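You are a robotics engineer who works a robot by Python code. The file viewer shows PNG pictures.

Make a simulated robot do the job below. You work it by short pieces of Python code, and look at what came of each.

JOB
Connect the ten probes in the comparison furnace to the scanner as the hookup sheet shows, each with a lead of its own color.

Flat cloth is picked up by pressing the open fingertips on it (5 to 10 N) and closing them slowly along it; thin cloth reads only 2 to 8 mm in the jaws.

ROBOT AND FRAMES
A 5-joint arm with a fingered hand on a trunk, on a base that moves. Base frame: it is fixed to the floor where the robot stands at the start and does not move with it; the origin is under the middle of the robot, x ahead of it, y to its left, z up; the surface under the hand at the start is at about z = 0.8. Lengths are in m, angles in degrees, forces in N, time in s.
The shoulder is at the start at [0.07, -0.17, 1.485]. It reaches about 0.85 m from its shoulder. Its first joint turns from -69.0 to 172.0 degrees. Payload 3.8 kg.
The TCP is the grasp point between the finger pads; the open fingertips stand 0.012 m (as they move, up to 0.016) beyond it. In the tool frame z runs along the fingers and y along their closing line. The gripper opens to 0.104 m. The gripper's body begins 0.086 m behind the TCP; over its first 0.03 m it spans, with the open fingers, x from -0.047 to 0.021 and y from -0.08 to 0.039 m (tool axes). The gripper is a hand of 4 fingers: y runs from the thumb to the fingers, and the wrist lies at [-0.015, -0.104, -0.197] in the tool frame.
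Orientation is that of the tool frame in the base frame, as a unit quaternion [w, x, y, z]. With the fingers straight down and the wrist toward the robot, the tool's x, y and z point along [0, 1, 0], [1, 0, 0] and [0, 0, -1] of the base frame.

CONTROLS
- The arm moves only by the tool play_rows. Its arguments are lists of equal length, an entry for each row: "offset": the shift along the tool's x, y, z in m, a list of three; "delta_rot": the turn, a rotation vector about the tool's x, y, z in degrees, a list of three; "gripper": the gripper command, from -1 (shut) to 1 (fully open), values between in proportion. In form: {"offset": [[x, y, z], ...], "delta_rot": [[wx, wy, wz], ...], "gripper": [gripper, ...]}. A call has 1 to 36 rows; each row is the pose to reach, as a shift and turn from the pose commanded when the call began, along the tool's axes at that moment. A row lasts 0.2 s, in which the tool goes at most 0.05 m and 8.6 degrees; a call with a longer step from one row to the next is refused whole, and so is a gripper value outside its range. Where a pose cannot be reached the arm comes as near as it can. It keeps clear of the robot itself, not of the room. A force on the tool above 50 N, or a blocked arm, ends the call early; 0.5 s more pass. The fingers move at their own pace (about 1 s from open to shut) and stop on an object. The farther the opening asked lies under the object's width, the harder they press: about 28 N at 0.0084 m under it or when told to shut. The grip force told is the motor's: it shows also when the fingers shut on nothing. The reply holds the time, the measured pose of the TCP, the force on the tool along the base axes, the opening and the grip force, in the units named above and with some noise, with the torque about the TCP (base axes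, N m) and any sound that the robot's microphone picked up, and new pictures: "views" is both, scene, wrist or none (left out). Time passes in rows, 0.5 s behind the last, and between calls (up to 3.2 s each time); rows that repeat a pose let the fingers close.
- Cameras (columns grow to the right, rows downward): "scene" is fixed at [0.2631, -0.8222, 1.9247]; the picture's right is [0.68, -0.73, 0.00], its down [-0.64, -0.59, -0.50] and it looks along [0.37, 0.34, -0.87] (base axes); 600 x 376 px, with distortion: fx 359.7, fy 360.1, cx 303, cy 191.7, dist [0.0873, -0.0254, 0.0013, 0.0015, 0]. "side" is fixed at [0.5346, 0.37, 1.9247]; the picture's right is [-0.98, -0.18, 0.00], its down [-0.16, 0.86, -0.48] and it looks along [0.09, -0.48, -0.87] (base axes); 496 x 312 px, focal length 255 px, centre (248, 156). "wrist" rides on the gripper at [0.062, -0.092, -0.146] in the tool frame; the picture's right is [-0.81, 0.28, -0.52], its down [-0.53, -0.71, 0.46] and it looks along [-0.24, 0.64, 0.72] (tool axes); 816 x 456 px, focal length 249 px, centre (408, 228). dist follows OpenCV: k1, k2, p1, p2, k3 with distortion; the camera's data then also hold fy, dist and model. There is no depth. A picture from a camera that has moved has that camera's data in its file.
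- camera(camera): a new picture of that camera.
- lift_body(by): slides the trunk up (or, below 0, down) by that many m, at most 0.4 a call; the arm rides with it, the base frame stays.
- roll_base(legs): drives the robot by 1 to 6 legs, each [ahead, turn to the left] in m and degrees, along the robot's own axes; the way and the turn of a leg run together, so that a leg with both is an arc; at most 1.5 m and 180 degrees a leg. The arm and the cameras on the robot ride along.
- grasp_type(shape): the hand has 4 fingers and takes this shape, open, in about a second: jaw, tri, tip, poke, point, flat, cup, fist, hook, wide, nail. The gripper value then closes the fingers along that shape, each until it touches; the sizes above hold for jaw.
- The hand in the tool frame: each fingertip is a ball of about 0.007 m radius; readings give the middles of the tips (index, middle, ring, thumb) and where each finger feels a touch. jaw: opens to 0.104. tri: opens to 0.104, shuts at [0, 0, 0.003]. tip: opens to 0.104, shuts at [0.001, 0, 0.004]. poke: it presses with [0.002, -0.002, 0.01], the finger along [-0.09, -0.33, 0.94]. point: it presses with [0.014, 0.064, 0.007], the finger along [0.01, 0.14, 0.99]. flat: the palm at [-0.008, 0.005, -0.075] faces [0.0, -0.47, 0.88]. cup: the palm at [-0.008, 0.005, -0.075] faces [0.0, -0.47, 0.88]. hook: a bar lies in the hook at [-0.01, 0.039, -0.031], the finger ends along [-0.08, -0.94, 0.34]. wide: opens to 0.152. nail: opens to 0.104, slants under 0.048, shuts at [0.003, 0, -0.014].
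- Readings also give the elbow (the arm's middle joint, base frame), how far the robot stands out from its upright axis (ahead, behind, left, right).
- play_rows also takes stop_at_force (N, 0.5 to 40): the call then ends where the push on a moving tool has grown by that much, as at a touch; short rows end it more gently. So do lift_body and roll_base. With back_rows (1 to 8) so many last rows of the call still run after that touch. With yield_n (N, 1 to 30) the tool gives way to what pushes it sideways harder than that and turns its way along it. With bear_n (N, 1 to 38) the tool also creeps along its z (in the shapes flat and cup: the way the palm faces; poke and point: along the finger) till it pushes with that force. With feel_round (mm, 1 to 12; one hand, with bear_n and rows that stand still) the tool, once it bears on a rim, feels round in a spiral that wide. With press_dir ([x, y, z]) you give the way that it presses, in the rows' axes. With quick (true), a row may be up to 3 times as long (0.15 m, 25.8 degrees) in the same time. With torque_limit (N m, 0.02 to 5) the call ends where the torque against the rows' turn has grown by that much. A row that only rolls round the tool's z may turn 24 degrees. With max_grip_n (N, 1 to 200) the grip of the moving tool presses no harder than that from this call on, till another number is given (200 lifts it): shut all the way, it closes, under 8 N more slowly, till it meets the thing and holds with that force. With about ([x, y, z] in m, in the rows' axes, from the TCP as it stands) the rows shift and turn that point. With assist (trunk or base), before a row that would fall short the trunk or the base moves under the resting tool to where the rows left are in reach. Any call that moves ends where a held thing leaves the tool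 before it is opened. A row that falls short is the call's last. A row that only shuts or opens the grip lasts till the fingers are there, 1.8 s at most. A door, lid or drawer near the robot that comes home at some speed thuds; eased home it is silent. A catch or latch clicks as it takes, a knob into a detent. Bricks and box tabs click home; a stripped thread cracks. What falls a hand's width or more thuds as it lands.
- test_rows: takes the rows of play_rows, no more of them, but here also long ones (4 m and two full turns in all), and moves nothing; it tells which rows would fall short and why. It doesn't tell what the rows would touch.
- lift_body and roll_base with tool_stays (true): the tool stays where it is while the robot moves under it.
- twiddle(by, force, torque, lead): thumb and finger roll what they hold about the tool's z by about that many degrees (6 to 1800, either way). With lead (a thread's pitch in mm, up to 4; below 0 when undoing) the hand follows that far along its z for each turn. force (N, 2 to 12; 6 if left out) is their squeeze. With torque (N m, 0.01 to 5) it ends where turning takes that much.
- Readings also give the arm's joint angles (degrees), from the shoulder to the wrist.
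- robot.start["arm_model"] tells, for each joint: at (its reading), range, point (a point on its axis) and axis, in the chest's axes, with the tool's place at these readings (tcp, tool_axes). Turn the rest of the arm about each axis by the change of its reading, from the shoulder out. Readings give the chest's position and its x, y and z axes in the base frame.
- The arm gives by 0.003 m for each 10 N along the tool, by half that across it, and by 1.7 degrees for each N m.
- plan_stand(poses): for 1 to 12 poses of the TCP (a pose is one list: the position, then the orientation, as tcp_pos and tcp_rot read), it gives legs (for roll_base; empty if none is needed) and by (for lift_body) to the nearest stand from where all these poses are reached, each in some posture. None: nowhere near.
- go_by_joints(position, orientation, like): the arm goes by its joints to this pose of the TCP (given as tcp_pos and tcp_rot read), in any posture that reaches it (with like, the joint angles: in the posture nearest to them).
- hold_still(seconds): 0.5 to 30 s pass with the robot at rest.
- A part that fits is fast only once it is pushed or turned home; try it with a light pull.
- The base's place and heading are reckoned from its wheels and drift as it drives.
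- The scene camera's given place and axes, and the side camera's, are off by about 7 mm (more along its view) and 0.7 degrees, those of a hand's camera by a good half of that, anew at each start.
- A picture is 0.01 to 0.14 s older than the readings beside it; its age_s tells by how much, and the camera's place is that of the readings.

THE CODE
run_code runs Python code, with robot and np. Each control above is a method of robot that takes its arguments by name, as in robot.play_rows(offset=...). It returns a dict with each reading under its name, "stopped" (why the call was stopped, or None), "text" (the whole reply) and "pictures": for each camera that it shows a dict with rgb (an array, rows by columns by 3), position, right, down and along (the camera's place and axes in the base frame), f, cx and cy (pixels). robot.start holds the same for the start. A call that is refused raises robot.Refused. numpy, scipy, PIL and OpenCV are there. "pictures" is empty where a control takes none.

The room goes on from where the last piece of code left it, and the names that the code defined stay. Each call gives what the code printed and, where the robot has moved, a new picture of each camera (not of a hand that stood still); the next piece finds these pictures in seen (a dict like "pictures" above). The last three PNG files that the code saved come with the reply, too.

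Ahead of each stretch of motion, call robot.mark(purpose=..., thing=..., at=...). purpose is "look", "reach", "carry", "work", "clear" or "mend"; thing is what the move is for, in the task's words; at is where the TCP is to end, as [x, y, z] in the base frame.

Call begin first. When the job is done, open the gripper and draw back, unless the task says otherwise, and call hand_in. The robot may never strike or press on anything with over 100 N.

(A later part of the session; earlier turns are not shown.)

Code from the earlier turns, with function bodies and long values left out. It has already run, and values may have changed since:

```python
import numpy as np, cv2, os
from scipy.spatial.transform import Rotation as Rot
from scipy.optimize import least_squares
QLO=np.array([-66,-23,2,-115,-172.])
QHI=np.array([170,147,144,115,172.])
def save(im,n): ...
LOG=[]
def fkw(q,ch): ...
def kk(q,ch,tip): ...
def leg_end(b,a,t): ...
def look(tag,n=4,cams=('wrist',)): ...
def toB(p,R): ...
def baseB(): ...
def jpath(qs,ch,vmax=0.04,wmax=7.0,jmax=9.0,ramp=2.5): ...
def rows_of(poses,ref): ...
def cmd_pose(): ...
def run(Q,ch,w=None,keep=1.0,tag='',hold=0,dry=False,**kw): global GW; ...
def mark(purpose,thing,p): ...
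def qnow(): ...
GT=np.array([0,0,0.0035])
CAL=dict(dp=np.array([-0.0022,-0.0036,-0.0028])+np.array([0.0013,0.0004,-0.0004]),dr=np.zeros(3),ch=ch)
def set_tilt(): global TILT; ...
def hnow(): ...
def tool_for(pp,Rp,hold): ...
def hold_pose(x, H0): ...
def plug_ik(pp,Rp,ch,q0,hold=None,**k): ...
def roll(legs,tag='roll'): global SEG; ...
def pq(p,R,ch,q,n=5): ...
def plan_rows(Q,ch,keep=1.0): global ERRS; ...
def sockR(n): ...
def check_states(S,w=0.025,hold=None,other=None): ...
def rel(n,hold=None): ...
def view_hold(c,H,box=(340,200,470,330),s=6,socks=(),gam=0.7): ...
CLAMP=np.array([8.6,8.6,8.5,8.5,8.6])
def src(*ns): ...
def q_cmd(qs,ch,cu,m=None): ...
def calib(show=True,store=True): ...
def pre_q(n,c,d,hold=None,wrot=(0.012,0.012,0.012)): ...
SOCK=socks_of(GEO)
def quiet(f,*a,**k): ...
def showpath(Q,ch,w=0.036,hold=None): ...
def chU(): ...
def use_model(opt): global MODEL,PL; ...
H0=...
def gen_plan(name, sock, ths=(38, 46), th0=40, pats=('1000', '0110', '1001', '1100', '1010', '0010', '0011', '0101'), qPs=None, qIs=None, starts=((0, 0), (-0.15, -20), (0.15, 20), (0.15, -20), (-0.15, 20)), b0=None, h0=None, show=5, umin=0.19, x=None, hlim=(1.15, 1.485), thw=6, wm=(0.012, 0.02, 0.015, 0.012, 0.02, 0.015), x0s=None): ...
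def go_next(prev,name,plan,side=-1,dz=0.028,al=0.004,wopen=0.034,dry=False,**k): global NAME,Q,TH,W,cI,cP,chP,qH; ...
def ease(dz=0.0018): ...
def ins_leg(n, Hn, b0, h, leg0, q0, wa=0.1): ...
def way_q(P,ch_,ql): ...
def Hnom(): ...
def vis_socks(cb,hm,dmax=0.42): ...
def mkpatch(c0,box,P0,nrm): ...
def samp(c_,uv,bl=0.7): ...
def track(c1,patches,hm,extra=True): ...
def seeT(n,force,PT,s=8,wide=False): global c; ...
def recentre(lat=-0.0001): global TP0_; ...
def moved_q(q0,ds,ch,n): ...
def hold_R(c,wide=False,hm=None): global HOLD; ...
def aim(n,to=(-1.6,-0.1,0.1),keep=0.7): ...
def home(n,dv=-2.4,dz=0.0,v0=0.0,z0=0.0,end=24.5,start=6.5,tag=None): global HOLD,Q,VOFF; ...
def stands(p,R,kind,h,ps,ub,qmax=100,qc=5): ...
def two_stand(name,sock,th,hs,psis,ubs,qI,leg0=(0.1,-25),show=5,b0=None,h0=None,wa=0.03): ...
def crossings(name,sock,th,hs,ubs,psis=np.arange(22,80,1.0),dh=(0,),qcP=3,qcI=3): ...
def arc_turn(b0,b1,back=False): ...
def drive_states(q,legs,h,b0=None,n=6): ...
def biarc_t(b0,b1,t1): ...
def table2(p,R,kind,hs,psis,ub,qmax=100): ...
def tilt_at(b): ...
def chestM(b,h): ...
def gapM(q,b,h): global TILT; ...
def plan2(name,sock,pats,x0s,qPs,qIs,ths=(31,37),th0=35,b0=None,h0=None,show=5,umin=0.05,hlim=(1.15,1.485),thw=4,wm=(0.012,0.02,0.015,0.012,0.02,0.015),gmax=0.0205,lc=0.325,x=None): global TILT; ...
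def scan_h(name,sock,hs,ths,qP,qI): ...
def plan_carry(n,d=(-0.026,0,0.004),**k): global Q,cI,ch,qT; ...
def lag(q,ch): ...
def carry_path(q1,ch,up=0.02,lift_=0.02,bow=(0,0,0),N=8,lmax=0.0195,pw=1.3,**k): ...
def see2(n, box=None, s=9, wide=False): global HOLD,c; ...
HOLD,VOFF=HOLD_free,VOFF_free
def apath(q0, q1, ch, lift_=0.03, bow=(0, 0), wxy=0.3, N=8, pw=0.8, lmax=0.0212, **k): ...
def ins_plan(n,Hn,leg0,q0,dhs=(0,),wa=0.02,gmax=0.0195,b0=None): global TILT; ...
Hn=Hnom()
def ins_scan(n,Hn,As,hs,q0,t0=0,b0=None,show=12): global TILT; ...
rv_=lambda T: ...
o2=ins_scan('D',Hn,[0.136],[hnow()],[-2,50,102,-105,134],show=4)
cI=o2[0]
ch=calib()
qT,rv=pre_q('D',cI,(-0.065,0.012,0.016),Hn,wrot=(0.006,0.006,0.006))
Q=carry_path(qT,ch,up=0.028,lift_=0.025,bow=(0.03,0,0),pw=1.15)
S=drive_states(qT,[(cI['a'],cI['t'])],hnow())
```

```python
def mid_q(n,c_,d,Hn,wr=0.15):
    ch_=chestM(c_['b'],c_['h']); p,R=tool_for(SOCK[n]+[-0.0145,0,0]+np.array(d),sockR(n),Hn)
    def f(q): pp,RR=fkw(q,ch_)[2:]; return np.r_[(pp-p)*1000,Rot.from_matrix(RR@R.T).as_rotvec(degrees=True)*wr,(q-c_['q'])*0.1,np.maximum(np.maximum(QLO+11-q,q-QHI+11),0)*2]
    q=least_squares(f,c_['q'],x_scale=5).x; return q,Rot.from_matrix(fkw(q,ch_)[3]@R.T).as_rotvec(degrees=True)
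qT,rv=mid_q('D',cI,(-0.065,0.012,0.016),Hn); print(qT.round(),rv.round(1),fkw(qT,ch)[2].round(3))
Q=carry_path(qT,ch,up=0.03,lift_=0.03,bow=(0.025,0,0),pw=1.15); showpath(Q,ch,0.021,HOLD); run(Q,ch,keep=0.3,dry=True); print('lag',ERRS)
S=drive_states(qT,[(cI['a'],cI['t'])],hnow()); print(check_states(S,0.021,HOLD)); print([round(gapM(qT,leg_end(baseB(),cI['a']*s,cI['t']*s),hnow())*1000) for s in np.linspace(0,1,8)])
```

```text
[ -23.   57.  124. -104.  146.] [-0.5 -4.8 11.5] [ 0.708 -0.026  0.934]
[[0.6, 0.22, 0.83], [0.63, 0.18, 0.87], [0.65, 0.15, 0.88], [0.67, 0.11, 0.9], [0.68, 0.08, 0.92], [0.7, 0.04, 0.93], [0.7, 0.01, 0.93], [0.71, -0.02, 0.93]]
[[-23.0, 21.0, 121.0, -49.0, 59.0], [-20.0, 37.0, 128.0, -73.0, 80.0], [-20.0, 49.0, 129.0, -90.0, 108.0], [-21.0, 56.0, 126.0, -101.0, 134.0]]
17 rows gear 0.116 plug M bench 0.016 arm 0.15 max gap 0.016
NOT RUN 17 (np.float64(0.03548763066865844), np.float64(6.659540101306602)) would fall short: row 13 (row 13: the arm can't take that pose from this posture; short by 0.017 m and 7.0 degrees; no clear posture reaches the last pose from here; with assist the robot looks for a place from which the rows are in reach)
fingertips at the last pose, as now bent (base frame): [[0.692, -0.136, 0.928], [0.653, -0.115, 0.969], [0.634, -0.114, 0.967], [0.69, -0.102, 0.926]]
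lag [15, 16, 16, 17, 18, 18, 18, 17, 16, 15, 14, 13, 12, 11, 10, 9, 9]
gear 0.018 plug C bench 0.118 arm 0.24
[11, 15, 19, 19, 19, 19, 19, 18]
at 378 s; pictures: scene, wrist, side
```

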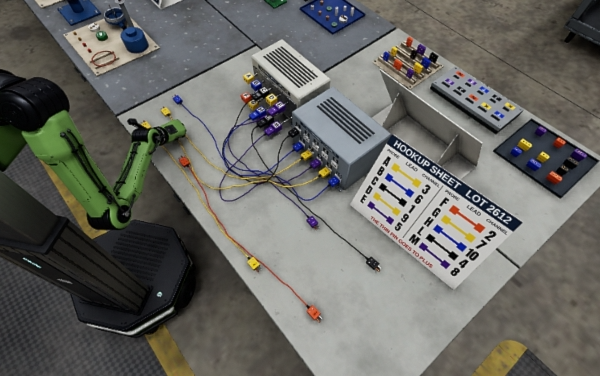

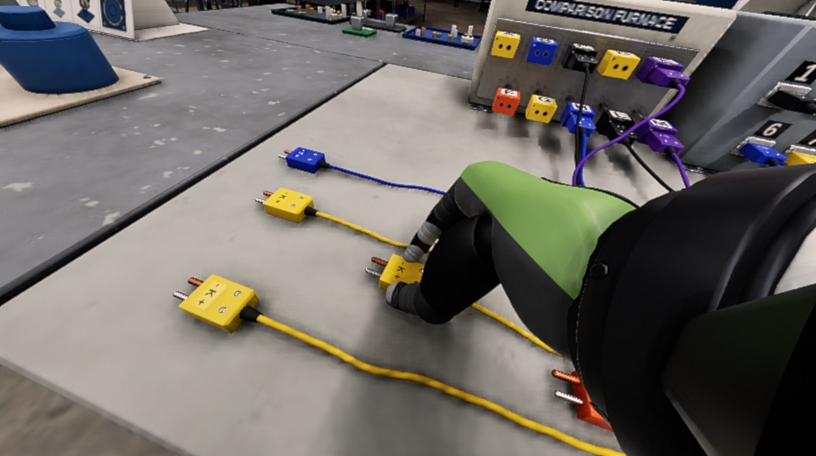

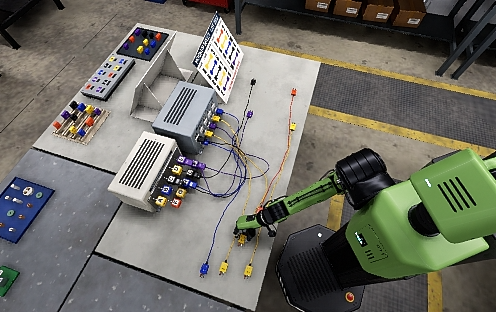

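```python
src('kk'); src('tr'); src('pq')
cu=chU()
for i,q in enumerate(Q):
    print(i+1,q.round(),q_cmd(q,ch,cu).round(),round(kk(q,ch,np.zeros(3))[2],3),fkw(q,ch)[0].round(2))
```

```text
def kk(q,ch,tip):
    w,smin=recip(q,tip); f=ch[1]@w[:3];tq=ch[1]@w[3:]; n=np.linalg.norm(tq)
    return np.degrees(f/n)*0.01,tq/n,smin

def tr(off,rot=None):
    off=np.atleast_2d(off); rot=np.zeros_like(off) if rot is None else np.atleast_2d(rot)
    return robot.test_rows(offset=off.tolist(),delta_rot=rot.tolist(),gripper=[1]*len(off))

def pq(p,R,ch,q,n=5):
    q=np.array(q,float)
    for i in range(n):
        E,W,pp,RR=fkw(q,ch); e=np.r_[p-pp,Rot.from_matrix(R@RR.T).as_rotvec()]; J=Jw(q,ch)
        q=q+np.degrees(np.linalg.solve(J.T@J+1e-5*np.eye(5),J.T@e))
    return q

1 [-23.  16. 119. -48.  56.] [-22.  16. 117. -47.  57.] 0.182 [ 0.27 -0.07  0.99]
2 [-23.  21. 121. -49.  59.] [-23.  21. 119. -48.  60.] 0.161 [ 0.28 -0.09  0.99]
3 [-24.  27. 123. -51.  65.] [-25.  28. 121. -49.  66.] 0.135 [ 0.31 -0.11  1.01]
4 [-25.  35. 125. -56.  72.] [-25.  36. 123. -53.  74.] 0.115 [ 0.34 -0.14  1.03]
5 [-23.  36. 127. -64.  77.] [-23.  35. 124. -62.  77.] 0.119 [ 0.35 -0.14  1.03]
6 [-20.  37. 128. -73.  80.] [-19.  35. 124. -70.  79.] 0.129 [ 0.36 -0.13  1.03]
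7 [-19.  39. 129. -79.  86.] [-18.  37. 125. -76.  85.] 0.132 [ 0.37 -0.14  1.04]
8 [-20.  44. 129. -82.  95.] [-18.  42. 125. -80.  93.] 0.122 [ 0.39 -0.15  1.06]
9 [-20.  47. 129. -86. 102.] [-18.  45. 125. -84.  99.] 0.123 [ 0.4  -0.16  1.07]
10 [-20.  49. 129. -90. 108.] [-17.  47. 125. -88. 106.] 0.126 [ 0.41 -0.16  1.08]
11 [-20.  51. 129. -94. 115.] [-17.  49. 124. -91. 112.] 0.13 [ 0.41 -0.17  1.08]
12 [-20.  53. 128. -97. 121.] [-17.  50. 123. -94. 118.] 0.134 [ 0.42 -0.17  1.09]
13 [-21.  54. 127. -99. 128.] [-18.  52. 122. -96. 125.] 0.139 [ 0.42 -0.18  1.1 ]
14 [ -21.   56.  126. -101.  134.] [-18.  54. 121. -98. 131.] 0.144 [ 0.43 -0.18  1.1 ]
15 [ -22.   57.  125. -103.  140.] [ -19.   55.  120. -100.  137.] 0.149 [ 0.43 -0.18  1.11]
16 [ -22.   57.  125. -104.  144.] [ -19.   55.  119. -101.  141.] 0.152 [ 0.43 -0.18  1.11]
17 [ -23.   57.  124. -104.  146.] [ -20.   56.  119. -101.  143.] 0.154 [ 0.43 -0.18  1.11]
at 378 s; pictures: none, as the robot has not moved
```

```python
qT,rv=mid_q('D',cI,(-0.06,0.008,0.016),Hn,wr=0.25); print(qT.round(),rv.round(1),fkw(qT,ch)[2].round(3))
for bow,pw in((0.035,1.15),(0.03,1.0),(0.04,1.3)):
    Q=carry_path(qT,ch,up=0.03,lift_=0.03,bow=(bow,0,0),pw=pw); showpath(Q,ch,0.021,HOLD); run(Q,ch,keep=0.3,dry=True); print('lag',ERRS)
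S=drive_states(qT,[(cI['a'],cI['t'])],hnow()); print(check_states(S,0.021,HOLD)); print([round(gapM(qT,leg_end(baseB(),cI['a']*s,cI['t']*s),hnow())*1000) for s in np.linspace(0,1,8)])
```

```text
[ -22.   57.  123. -104.  149.] [ 0.6 -6.3  8.7] [ 0.713 -0.03   0.934]
[[0.6, 0.22, 0.83], [0.64, 0.18, 0.86], [0.66, 0.15, 0.88], [0.68, 0.11, 0.9], [0.7, 0.07, 0.92], [0.71, 0.04, 0.93], [0.71, 0.0, 0.93], [0.71, -0.02, 0.93]]
[[-23.0, 21.0, 120.0, -49.0, 59.0], [-20.0, 39.0, 127.0, -71.0, 83.0], [-19.0, 49.0, 127.0, -89.0, 110.0], [-20.0, 56.0, 125.0, -101.0, 137.0]]
17 rows gear 0.112 plug M bench 0.015 arm 0.15 max gap 0.016
NOT RUN 17 (np.float64(0.03824532308733115), np.float64(6.805024705232298)) would fall short: row 13 (row 13: the arm can't take that pose from this posture; short by 0.017 m and 7.0 degrees; no clear posture reaches the last pose from here; it does with the tool turned by [9.0, -10.0, 7.0] degrees about the base axes; with assist the robot looks for a place from which the rows are in reach)
fingertips at the last pose, as now bent (base frame): [[0.695, -0.141, 0.928], [0.656, -0.119, 0.968], [0.638, -0.117, 0.965], [0.695, -0.107, 0.927]]
lag [15, 16, 16, 17, 18, 18, 17, 16, 15, 14, 13, 12, 11, 10, 9, 9, 8]
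[[0.6, 0.22, 0.83], [0.63, 0.18, 0.86], [0.65, 0.15, 0.88], [0.67, 0.12, 0.9], [0.69, 0.08, 0.91], [0.7, 0.04, 0.93], [0.71, 0.0, 0.93], [0.71, -0.02, 0.93]]
[[-23.0, 21.0, 120.0, -49.0, 61.0], [-21.0, 38.0, 127.0, -70.0, 87.0], [-19.0, 49.0, 128.0, -89.0, 112.0], [-21.0, 55.0, 125.0, -101.0, 138.0]]
17 rows gear 0.113 plug M bench 0.015 arm 0.15 max gap 0.016
NOT RUN 17 (np.float64(0.0368520508263841), np.float64(6.580607261808585)) would fall short: row 13 (row 13: the arm can't take that pose from this posture; short by 0.018 m and 7.0 degrees; no clear posture reaches the last pose from here; it does with the tool turned by [9.0, -10.0, 7.0] degrees about the base axes; with assist the robot looks for a place from which the rows are in reach)
fingertips at the last pose, as now bent (base frame): [[0.695, -0.141, 0.928], [0.656, -0.119, 0.968], [0.638, -0.117, 0.965], [0.695, -0.107, 0.927]]
lag [15, 16, 16, 17, 18, 18, 17, 17, 16, 15, 14, 13, 11, 10, 9, 9, 8]
[[0.6, 0.22, 0.83], [0.64, 0.18, 0.87], [0.67, 0.14, 0.89], [0.69, 0.1, 0.9], [0.7, 0.07, 0.92], [0.71, 0.03, 0.93], [0.71, -0.0, 0.93], [0.71, -0.03, 0.93]]
[[-23.0, 21.0, 120.0, -49.0, 58.0], [-19.0, 40.0, 126.0, -72.0, 80.0], [-18.0, 50.0, 126.0, -90.0, 108.0], [-20.0, 56.0, 124.0, -101.0, 136.0]]
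17 rows gear 0.110 plug L bench 0.015 arm 0.15 max gap 0.016
NOT RUN 17 (np.float64(0.03949503085458245), np.float64(7.005467289461294)) would fall short: row 12, 13 (row 12: the arm can't take that pose from this posture; short by 0.017 m and 7.0 degrees; no clear posture reaches the last pose from here; it does with the tool turned by [9.0, -10.0, 7.0] degrees about the base axes; with assist the robot looks for a place from which the rows are in reach)
fingertips at the last pose, as now bent (base frame): [[0.695, -0.141, 0.928], [0.656, -0.119, 0.968], [0.638, -0.117, 0.965], [0.695, -0.107, 0.927]]
lag [15, 16, 16, 17, 18, 17, 17, 16, 15, 14, 13, 12, 11, 10, 9, 9, 8]
gear 0.015 plug C bench 0.117 arm 0.23
[10, 15, 19, 19, 19, 19, 19, 17]
at 378 s; pictures: scene, wrist, side
```

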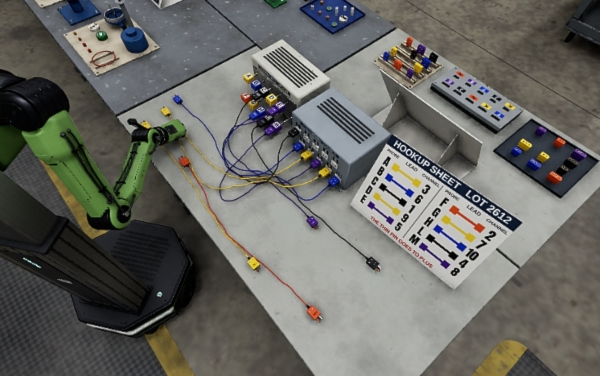

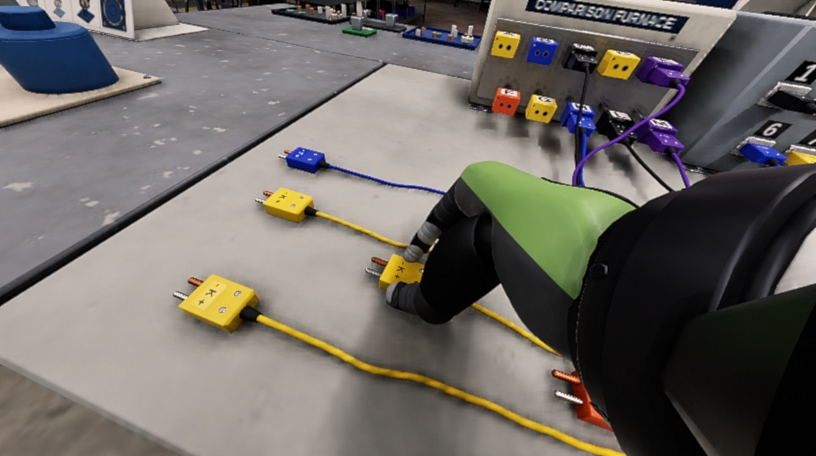

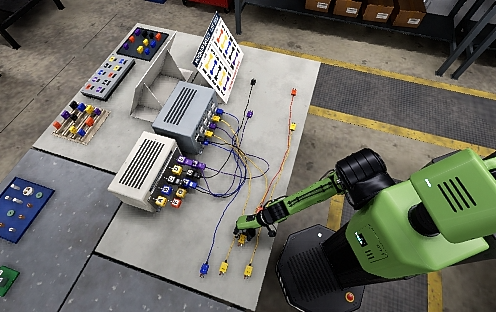

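```python
OFFM=0.0018
def plan_rows(Q,ch,keep=1.0):
    global ERRS,DS
    cu=chU(); cp_=CAL['cmd'] if CAL.get('at')==len(LOG) else toB(*cmd_pose()); poses=[]; ERRS=[]; n=len(Q); DS=[]
    for i,x in enumerate(Q):
        qu=q_cmd(x,ch,cu); p,R=fkw(qu,cu)[2:]; a=1+(keep-1)*(i+1)/n
        p,R=p+a*CAL['dp'],Rot.from_rotvec(a*CAL['dr']).as_matrix()@R
        p2,R2=fkw(pq(p,R,cu,qu,3),cu)[2:]; d=np.linalg.norm(p-p2); a=min(1,OFFM/max(d,1e-6)); DS.append(round(d*1000,1))
        poses.append((p2+(p-p2)*a,Rot.from_rotvec(a*Rot.from_matrix(R@R2.T).as_rotvec()).as_matrix()@R2)); ERRS.append(round(np.linalg.norm(poses[-1][0]-fkw(x,ch)[2])*1000))
    return rows_of(poses,cp_)+(poses,)
Q=carry_path(qT,ch,up=0.03,lift_=0.03,bow=(0.03,0,0),pw=1.15)
for OFFM in(0.0018,0.001,0.0003):
    run(Q,ch,keep=0.3,dry=True); print(OFFM,DS)
OFFM=0.0018
```

```text
NOT RUN 17 (np.float64(0.03730509610034867), np.float64(6.809488312290832)) would fall short: row 12, 13 (row 12: the arm can't take that pose from this posture; short by 0.018 m and 7.0 degrees; no clear posture reaches the last pose from here; it does with the tool turned by [9.0, -10.0, 7.0] degrees about the base axes; with assist the robot looks for a place from which the rows are in reach)
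fingertips at the last pose, as now bent (base frame): [[0.695, -0.141, 0.928], [0.656, -0.119, 0.968], [0.638, -0.117, 0.965], [0.695, -0.107, 0.927]]
0.0018 [np.float64(0.8), np.float64(0.7), np.float64(0.5), np.float64(0.3), np.float64(0.4), np.float64(0.5), np.float64(0.6), np.float64(0.7), np.float64(0.8), np.float64(0.8), np.float64(0.8), np.float64(0.9), np.float64(0.9), np.float64(0.9), np.float64(0.8), np.float64(0.8), np.float64(0.7)]
NOT RUN 17 (np.float64(0.03730509610034867), np.float64(6.809488312290832)) would fall short: row 12, 13 (row 12: the arm can't take that pose from this posture; short by 0.018 m and 7.0 degrees; no clear posture reaches the last pose from here; it does with the tool turned by [9.0, -10.0, 7.0] degrees about the base axes; with assist the robot looks for a place from which the rows are in reach)
fingertips at the last pose, as now bent (base frame): [[0.695, -0.141, 0.928], [0.656, -0.119, 0.968], [0.638, -0.117, 0.965], [0.695, -0.107, 0.927]]
0.001 [np.float64(0.8), np.float64(0.7), np.float64(0.5), np.float64(0.3), np.float64(0.4), np.float64(0.5), np.float64(0.6), np.float64(0.7), np.float64(0.8), np.float64(0.8), np.float64(0.8), np.float64(0.9), np.float64(0.9), np.float64(0.9), np.float64(0.8), np.float64(0.8), np.float64(0.7)]
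dry ok 17 (np.float64(0.03717643043575157), np.float64(6.810041706160522))
0.0003 [np.float64(0.8), np.float64(0.7), np.float64(0.5), np.float64(0.3), np.float64(0.4), np.float64(0.5), np.float64(0.6), np.float64(0.7), np.float64(0.8), np.float64(0.8), np.float64(0.8), np.float64(0.9), np.float64(0.9), np.float64(0.9), np.float64(0.8), np.float64(0.8), np.float64(0.7)]
at 378 s; pictures: scene, wrist, side
```

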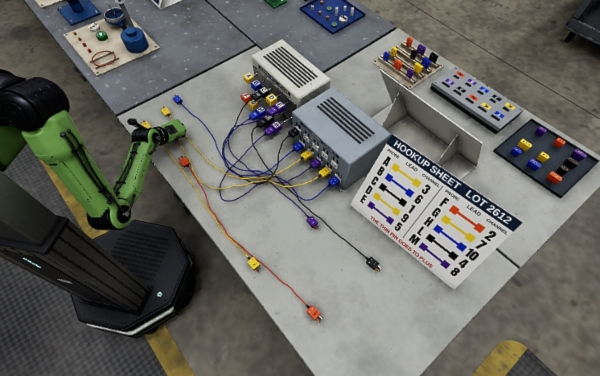

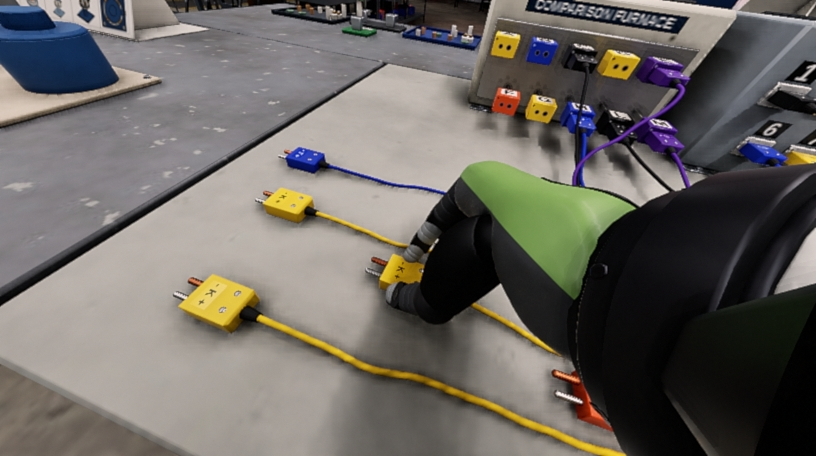

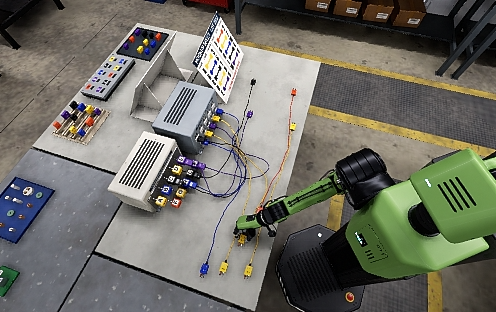

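```python
qT,rv=mid_q('D',cI,(-0.066,0.002,0.02),Hn,wr=0.25); print(qT.round(),rv.round(1),fkw(qT,ch)[2].round(3))
S=drive_states(qT,[(cI['a'],cI['t'])],hnow()); print(check_states(S,0.021,HOLD))
Q=carry_path(qT,ch,up=0.03,lift_=0.03,bow=(0.03,0,0),pw=1.15)
OFFM=0.0
mark('carry','yellow lead to probe D',fkw(qT,chestM(cI['b'],cI['h']))[2])
r=run(Q,ch,keep=0.3,tag='carry D'); OFFM=0.0018
if r is not None and not r['stopped']:
    c=look('carried',4); save(view_hold(c,H0,box=(360,225,450,320),s=8),'a.png')
```

```text
[ -25.   60.  125. -104.  152.] [-0.2 -7.2  9.3] [ 0.706 -0.036  0.938]
gear 0.023 plug C bench 0.121 arm 0.25
[carry D] 17 rows; miss mm [ 2.  -0.1 -0.8] deg [ 0.11  0.18 -0.03]
tcpB [ 0.7083 -0.0358  0.9375] q [ -24.3   59.   124.8 -104.7  150.9] F [-0.7646 -0.3088 -0.3   ] w 0.0226 ff 12.6 base [ 0.107  0.17  37.457] tilt [ 1.24 -0.27] stop None
['touch: [[0.0014, 0.0126, 0.0039], -, -, [0.0019, -0.0134, 0.0033]]']
at 382 s; pictures: scene, wrist, side, a.png
```

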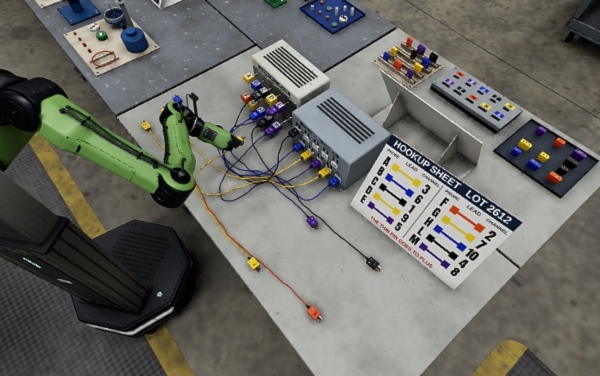

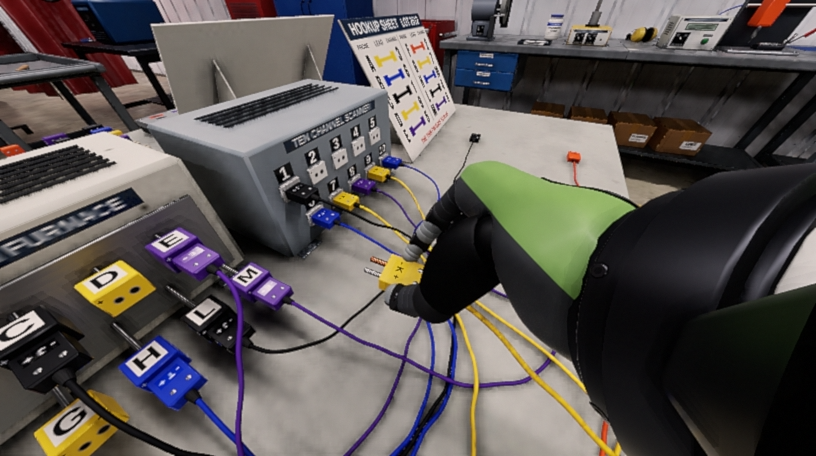

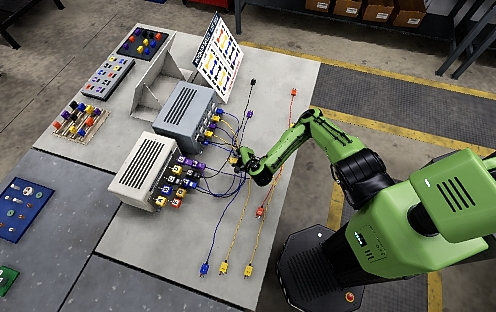

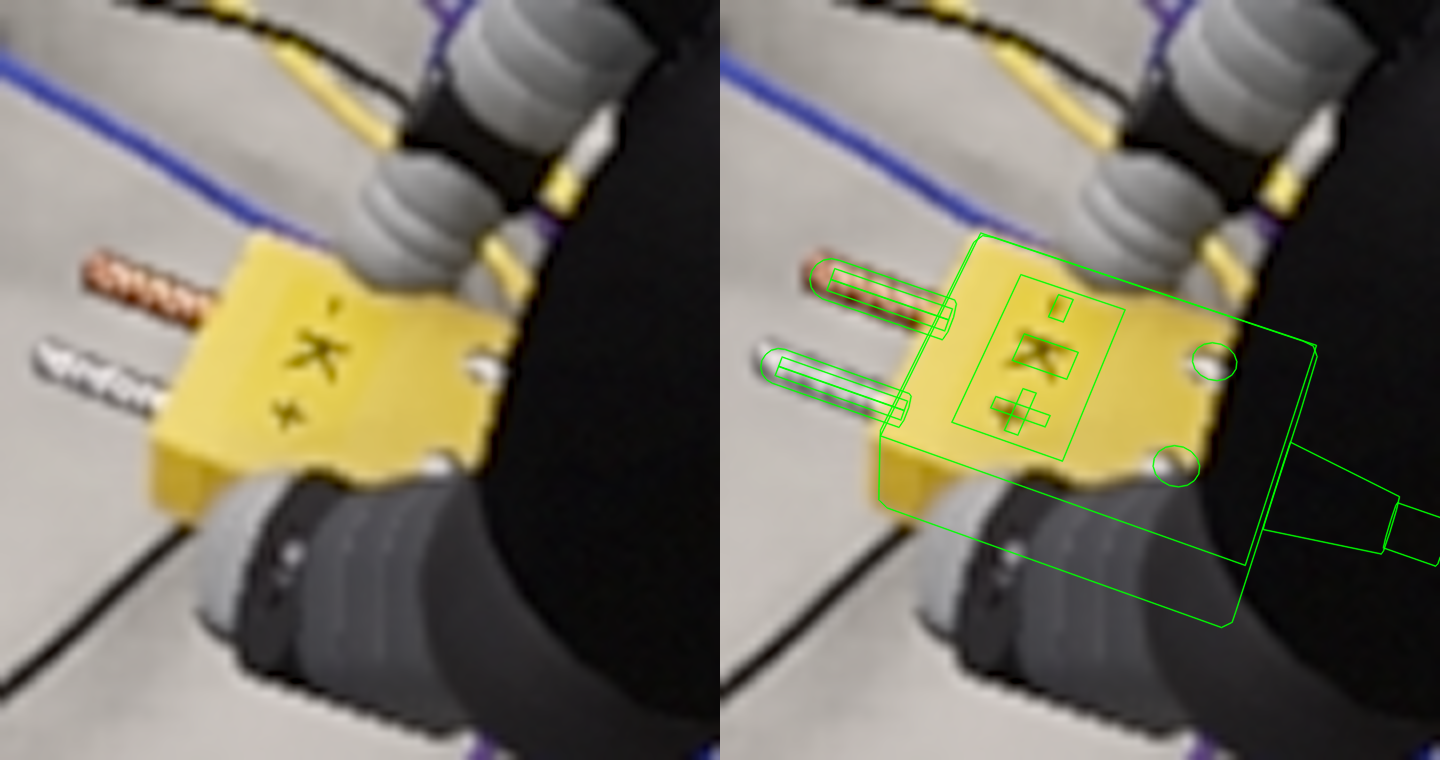

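```python
use_model('L'); tp=see2('D',wide=True,box=(355,225,455,320))
o2=ins_scan('D',HOLD,[0.13,0.136,0.14],[hnow()],[-2,50,102,-105,134],show=4)
print(baseB())
```

```text
located: shift [ 0.3  0.4 -0.1] view [ 0.   0.  -0.1  0.1  0.2 -0. ] px {'D': 0.08, 'E': 0.26, 'L': 0.15, 'H': 0.15}
further along the ray 1.03 touch mid moved [ 0.4 -0.5  0.9] GT in plug [-16.   -0.3   3.9] turn from flat [ 0.5 -2.  -0.1]
pin tips from D: mm [-179.58 -100.42   31.1 ] roll,pitch,yaw [-1.2 -8.8  8.5]
0.312 a 0.140 t 3.6 h 1.302 b [ 0.216  0.261 40.911] q [  -0.   48.  102. -108.  133.] k [-0.3 -1.2  0.6] ax [0.9 0.3 0.3] s 0.18 gap 18 qc 2.1 tot 22.6
0.316 a 0.136 t 3.9 h 1.302 b [ 0.213  0.258 41.257] q [  -0.   49.  101. -108.  133.] k [-0.3 -1.2  0.6] ax [0.9 0.3 0.3] s 0.18 gap 20 qc 2.1 tot 22.9
0.322 a 0.130 t 4.5 h 1.302 b [ 0.208  0.255 41.776] q [   0.   49.  101. -108.  133.] k [-0.4 -1.2  0.6] ax [0.9 0.3 0.3] s 0.18 gap 23 qc 2.1 tot 23.9
[ 0.1075  0.1722 37.3076]
at 382 s; pictures: a.png
```

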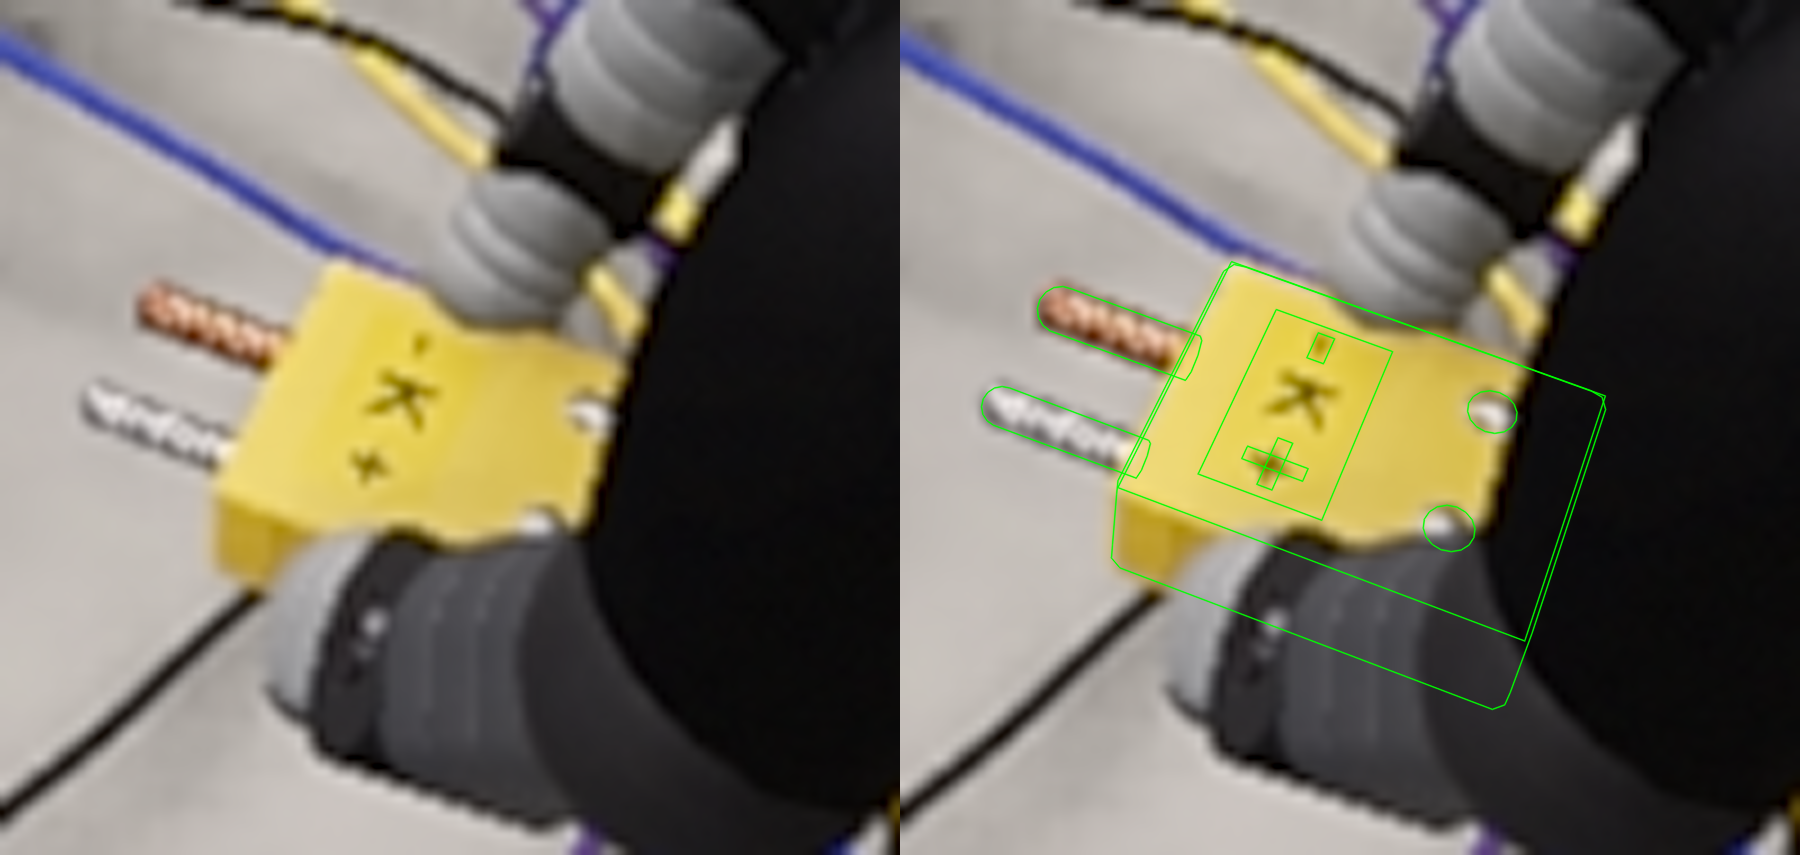

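```python
cI=ins_scan('D',HOLD,[0.135],[hnow()],[-2,50,102,-105,134])[0]
roll([(cI['a'],cI['t'])])
tp=see2('D',wide=True,box=(290,200,455,330),s=5); set_tilt(); ch=calib()
q,e,rv=plug_ik(SOCK['D']-[0.008,0,0],sockR('D'),ch,cI['q'],HOLD,wrot=(0.012,0.025,0.025)); print('at socket',q.round(),rv.round(1),lag(q,ch))
```

```text
0.317 a 0.135 t 4.0 h 1.302 b [ 0.212  0.258 41.344] q [   0.   49.  101. -108.  133.] k [-0.3 -1.2  0.6] ax [0.9 0.3 0.3] s 0.18 gap 20 qc 2.1 tot 23.0
tcpB [0.8246 0.0872 0.948 ] q [ -22.3   58.8  126.2 -107.4  148.4] F [-1.2432  0.2333  0.1   ] w 0.0226 ff 12.1 base [ 0.213  0.257 41.408] tilt [ 1.3 -1.6] stop None
located: shift [-0.  -1.8 -0. ] view [-0.  -0.   0.3 -0.  -0.3 -0. ] px {'B': 0.2, 'A': 0.09, 'C': 0.2, 'D': 0.05}
further along the ray -0.22 touch mid moved [ 0.4 -0.1  0.7] GT in plug [-15.8  -1.1   2.7] turn from flat [ 1.7 -3.7  1.7]
pin tips from D: mm [-64.87  24.1   44.09] roll,pitch,yaw [  0.7 -10.4  14.8]
calib dp [-0.6 -7.7 -3.8] dr [ 0.3  0.1 -0.2] err 18.7 bias [ 1.   0.8  6.5 -6.9 -1.2]
at socket [   2.   47.   99. -110.  131.] [1.2 0.1 0.1] 0.017946093362137285
at 385 s; pictures: scene, wrist, side, a.png
```

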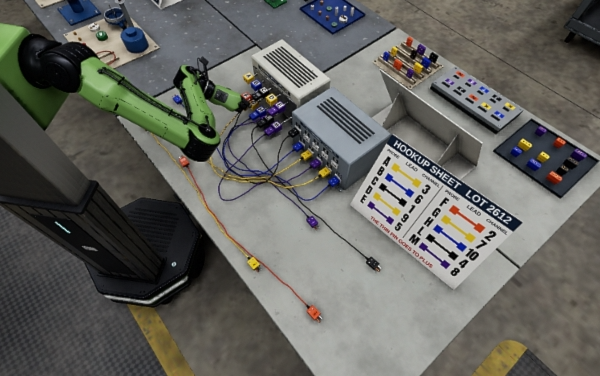

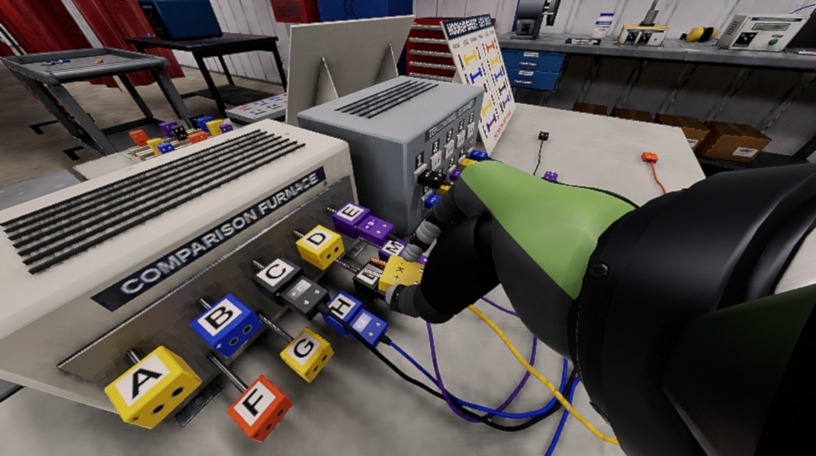

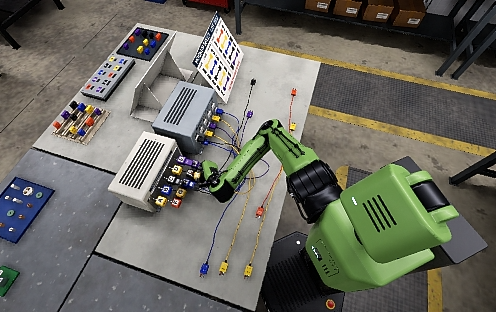

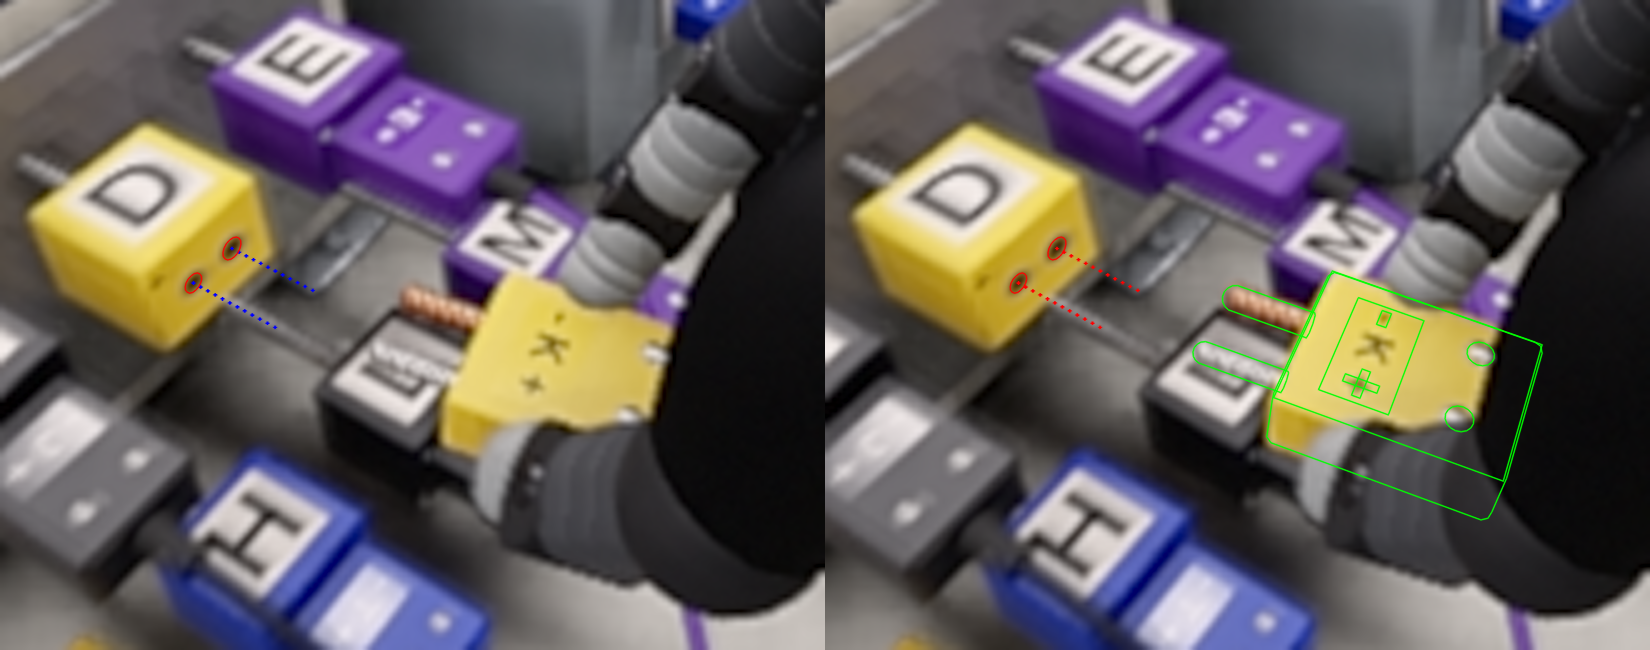

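```python
HOLD=hold_pose(np.r_[0,0,0,H0[1]@np.radians([0.5,-2,-0.1])],H0); HOLD=(GT-HOLD[1]@np.array([-0.016,-0.0004,0.0035]),HOLD[1]); rel('D')
def swoop(n,ch,end=(-7,0,0),prof=((0.62,0.42),(0.3,0.1),(0.1,0.01))):
    tp,_=quiet(rel,n); end=np.array(end,float); Rs=sockR(n); q0=qnow()
    q1,e,rv=plug_ik(SOCK[n]-VOFF+Rs@(end/1000-[0.0145,0,0]),Rs,ch,cI['q'],HOLD,wrot=(0.012,0.025,0.025))
    R1=fkw(q1,ch)[3]@HOLD[1]; q1,e,_=plug_ik(SOCK[n]-VOFF+Rs@(end/1000)-R1@[0.0145,0,0],R1,ch,q1,HOLD,wrot=(0.012,0.025,0.025)); print('end',q1.round(),rv.round(1)); qs=[q0]; tip=HOLD[0]+HOLD[1]@[0.0145,0,0]
    for a,b in prof:
        P=SOCK[n]-VOFF+Rs@(end+(tp-end)*[a,b,b])/1000; ql=q1+(q0-q1)*a
        def f(q): p,R=fkw(q,ch)[2:]; return np.r_[(p+R@tip-P)*3000,(q-ql)*0.3,np.maximum(np.maximum(QLO+5-q,q-QHI+5),0)*2]
        qs.append(least_squares(f,ql,x_scale=5).x)
    return jpath(qs+[q1],ch,vmax=0.014,wmax=4,jmax=6,ramp=2.5)
Q=swoop('D',ch); showpath(Q,ch,0.022); print([check_states([(q,ch)],0.022)[:18] for q in Q]); run(Q,ch,keep=0.4,dry=True); print(ERRS,DS)
```

```text
pin tips from D: mm [-64.05  22.49  42.49] roll,pitch,yaw [-0.6 -8.9 12.9]
end [  -2.   48.  104. -110.  134.] [-0.4 -0.  -0. ]
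[[0.83, 0.08, 0.94], [0.85, 0.07, 0.92], [0.87, 0.07, 0.91], [0.88, 0.07, 0.91]]
[[-19.0, 56.0, 124.0, -108.0, 145.0], [-6.0, 49.0, 108.0, -109.0, 136.0]]
8 rows gear 0.006 plug E bench 0.099 arm 0.18 max gap 0.023
['gear 0.052 plug C ', 'gear 0.045 plug C ', 'gear 0.035 plug C ', 'gear 0.024 plug C ', 'gear 0.015 plug E ', 'gear 0.007 plug E ', 'gear 0.006 plug E ', 'gear 0.006 plug E ']
dry ok 8 (np.float64(0.013823595258128603), np.float64(3.0462134696171868))
[21, 21, 20, 20, 19, 18, 18, 17] [np.float64(4.0), np.float64(3.8), np.float64(3.6), np.float64(3.4), np.float64(3.2), np.float64(2.9), np.float64(2.6), np.float64(2.2)]
at 385 s; pictures: scene, wrist, side
```

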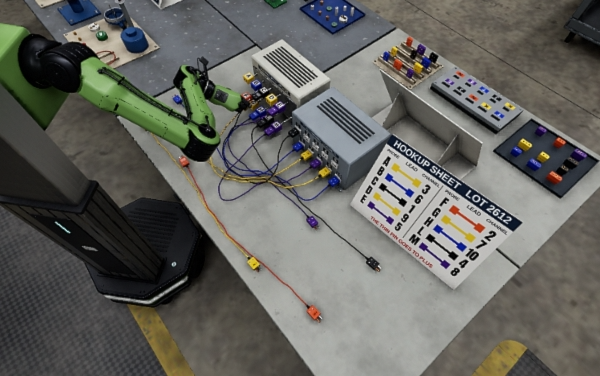

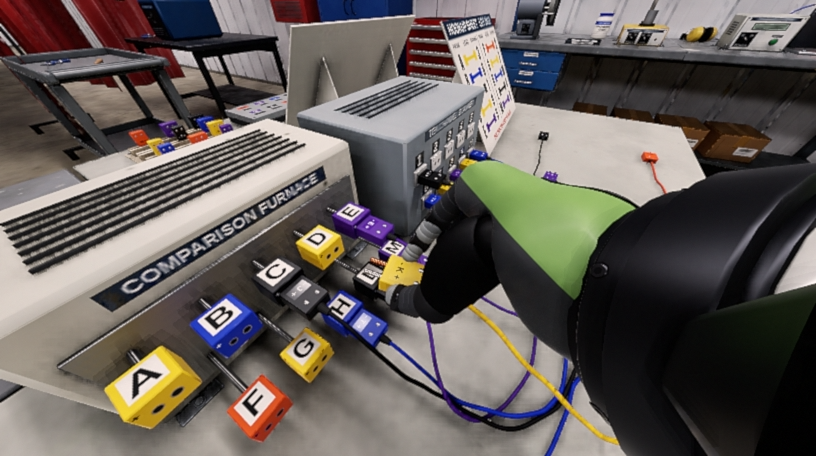

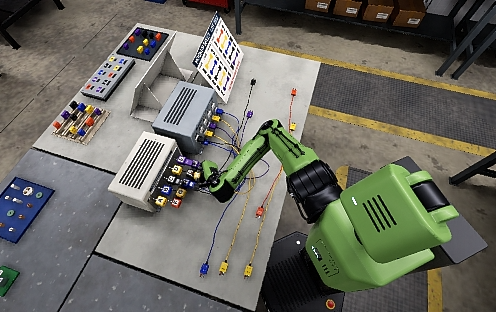

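```python
Q=swoop('D',ch,end=(-9,0.5,0.8))
mark('carry','yellow lead to probe D',fkw(Q[-1],ch)[2])
r=run(Q,ch,keep=0.25,tag='line up D',hold=1)
tp=see2('D',wide=True); ch=calib()
```

```text
end [  -2.   48.  104. -110.  134.] [-0.4 -0.  -0. ]
[line up D] 9 rows; miss mm [-2.1  1.3  0.6] deg [0.48 0.18 0.28]
tcpB [0.8773 0.0721 0.9118] q [  -2.6   48.1  105.4 -111.   134.6] F [ 0.1397 -0.2837 -0.6   ] w 0.0226 ff 12.3 base [ 0.214  0.256 41.372] tilt [ 1.27 -1.42] stop None
['touch: [[0.0011, 0.0122, 0.0041], -, -, [0.0007, -0.0129, 0.0035]]']
located: shift [ 0.3 -0.5 -0.1] view [ 0.4 -0.4  0.3 -0.1  0.1 -0.6] px {'B': 0.12, 'C': 0.59, 'D': 0.17, 'G': 0.07, 'E': 0.36, 'H': 0.06}
further along the ray 1.36 touch mid moved [-1.  -0.2 -0.1] GT in plug [-16.8   0.2   3.6] turn from flat [ -1.1 -18.4  -0.3]
pin tips from D: mm [-9.86  0.42 10.08] roll,pitch,yaw [ -1.4 -16.3   0. ]
calib dp [ 2.2 -5.9  0.2] dr [-0.3 -0.1 -0.3] err 17.4 bias [-2.7  0.9  8.6 -6.2  1.8]
at 388 s; pictures: scene, wrist, side, a.png
```

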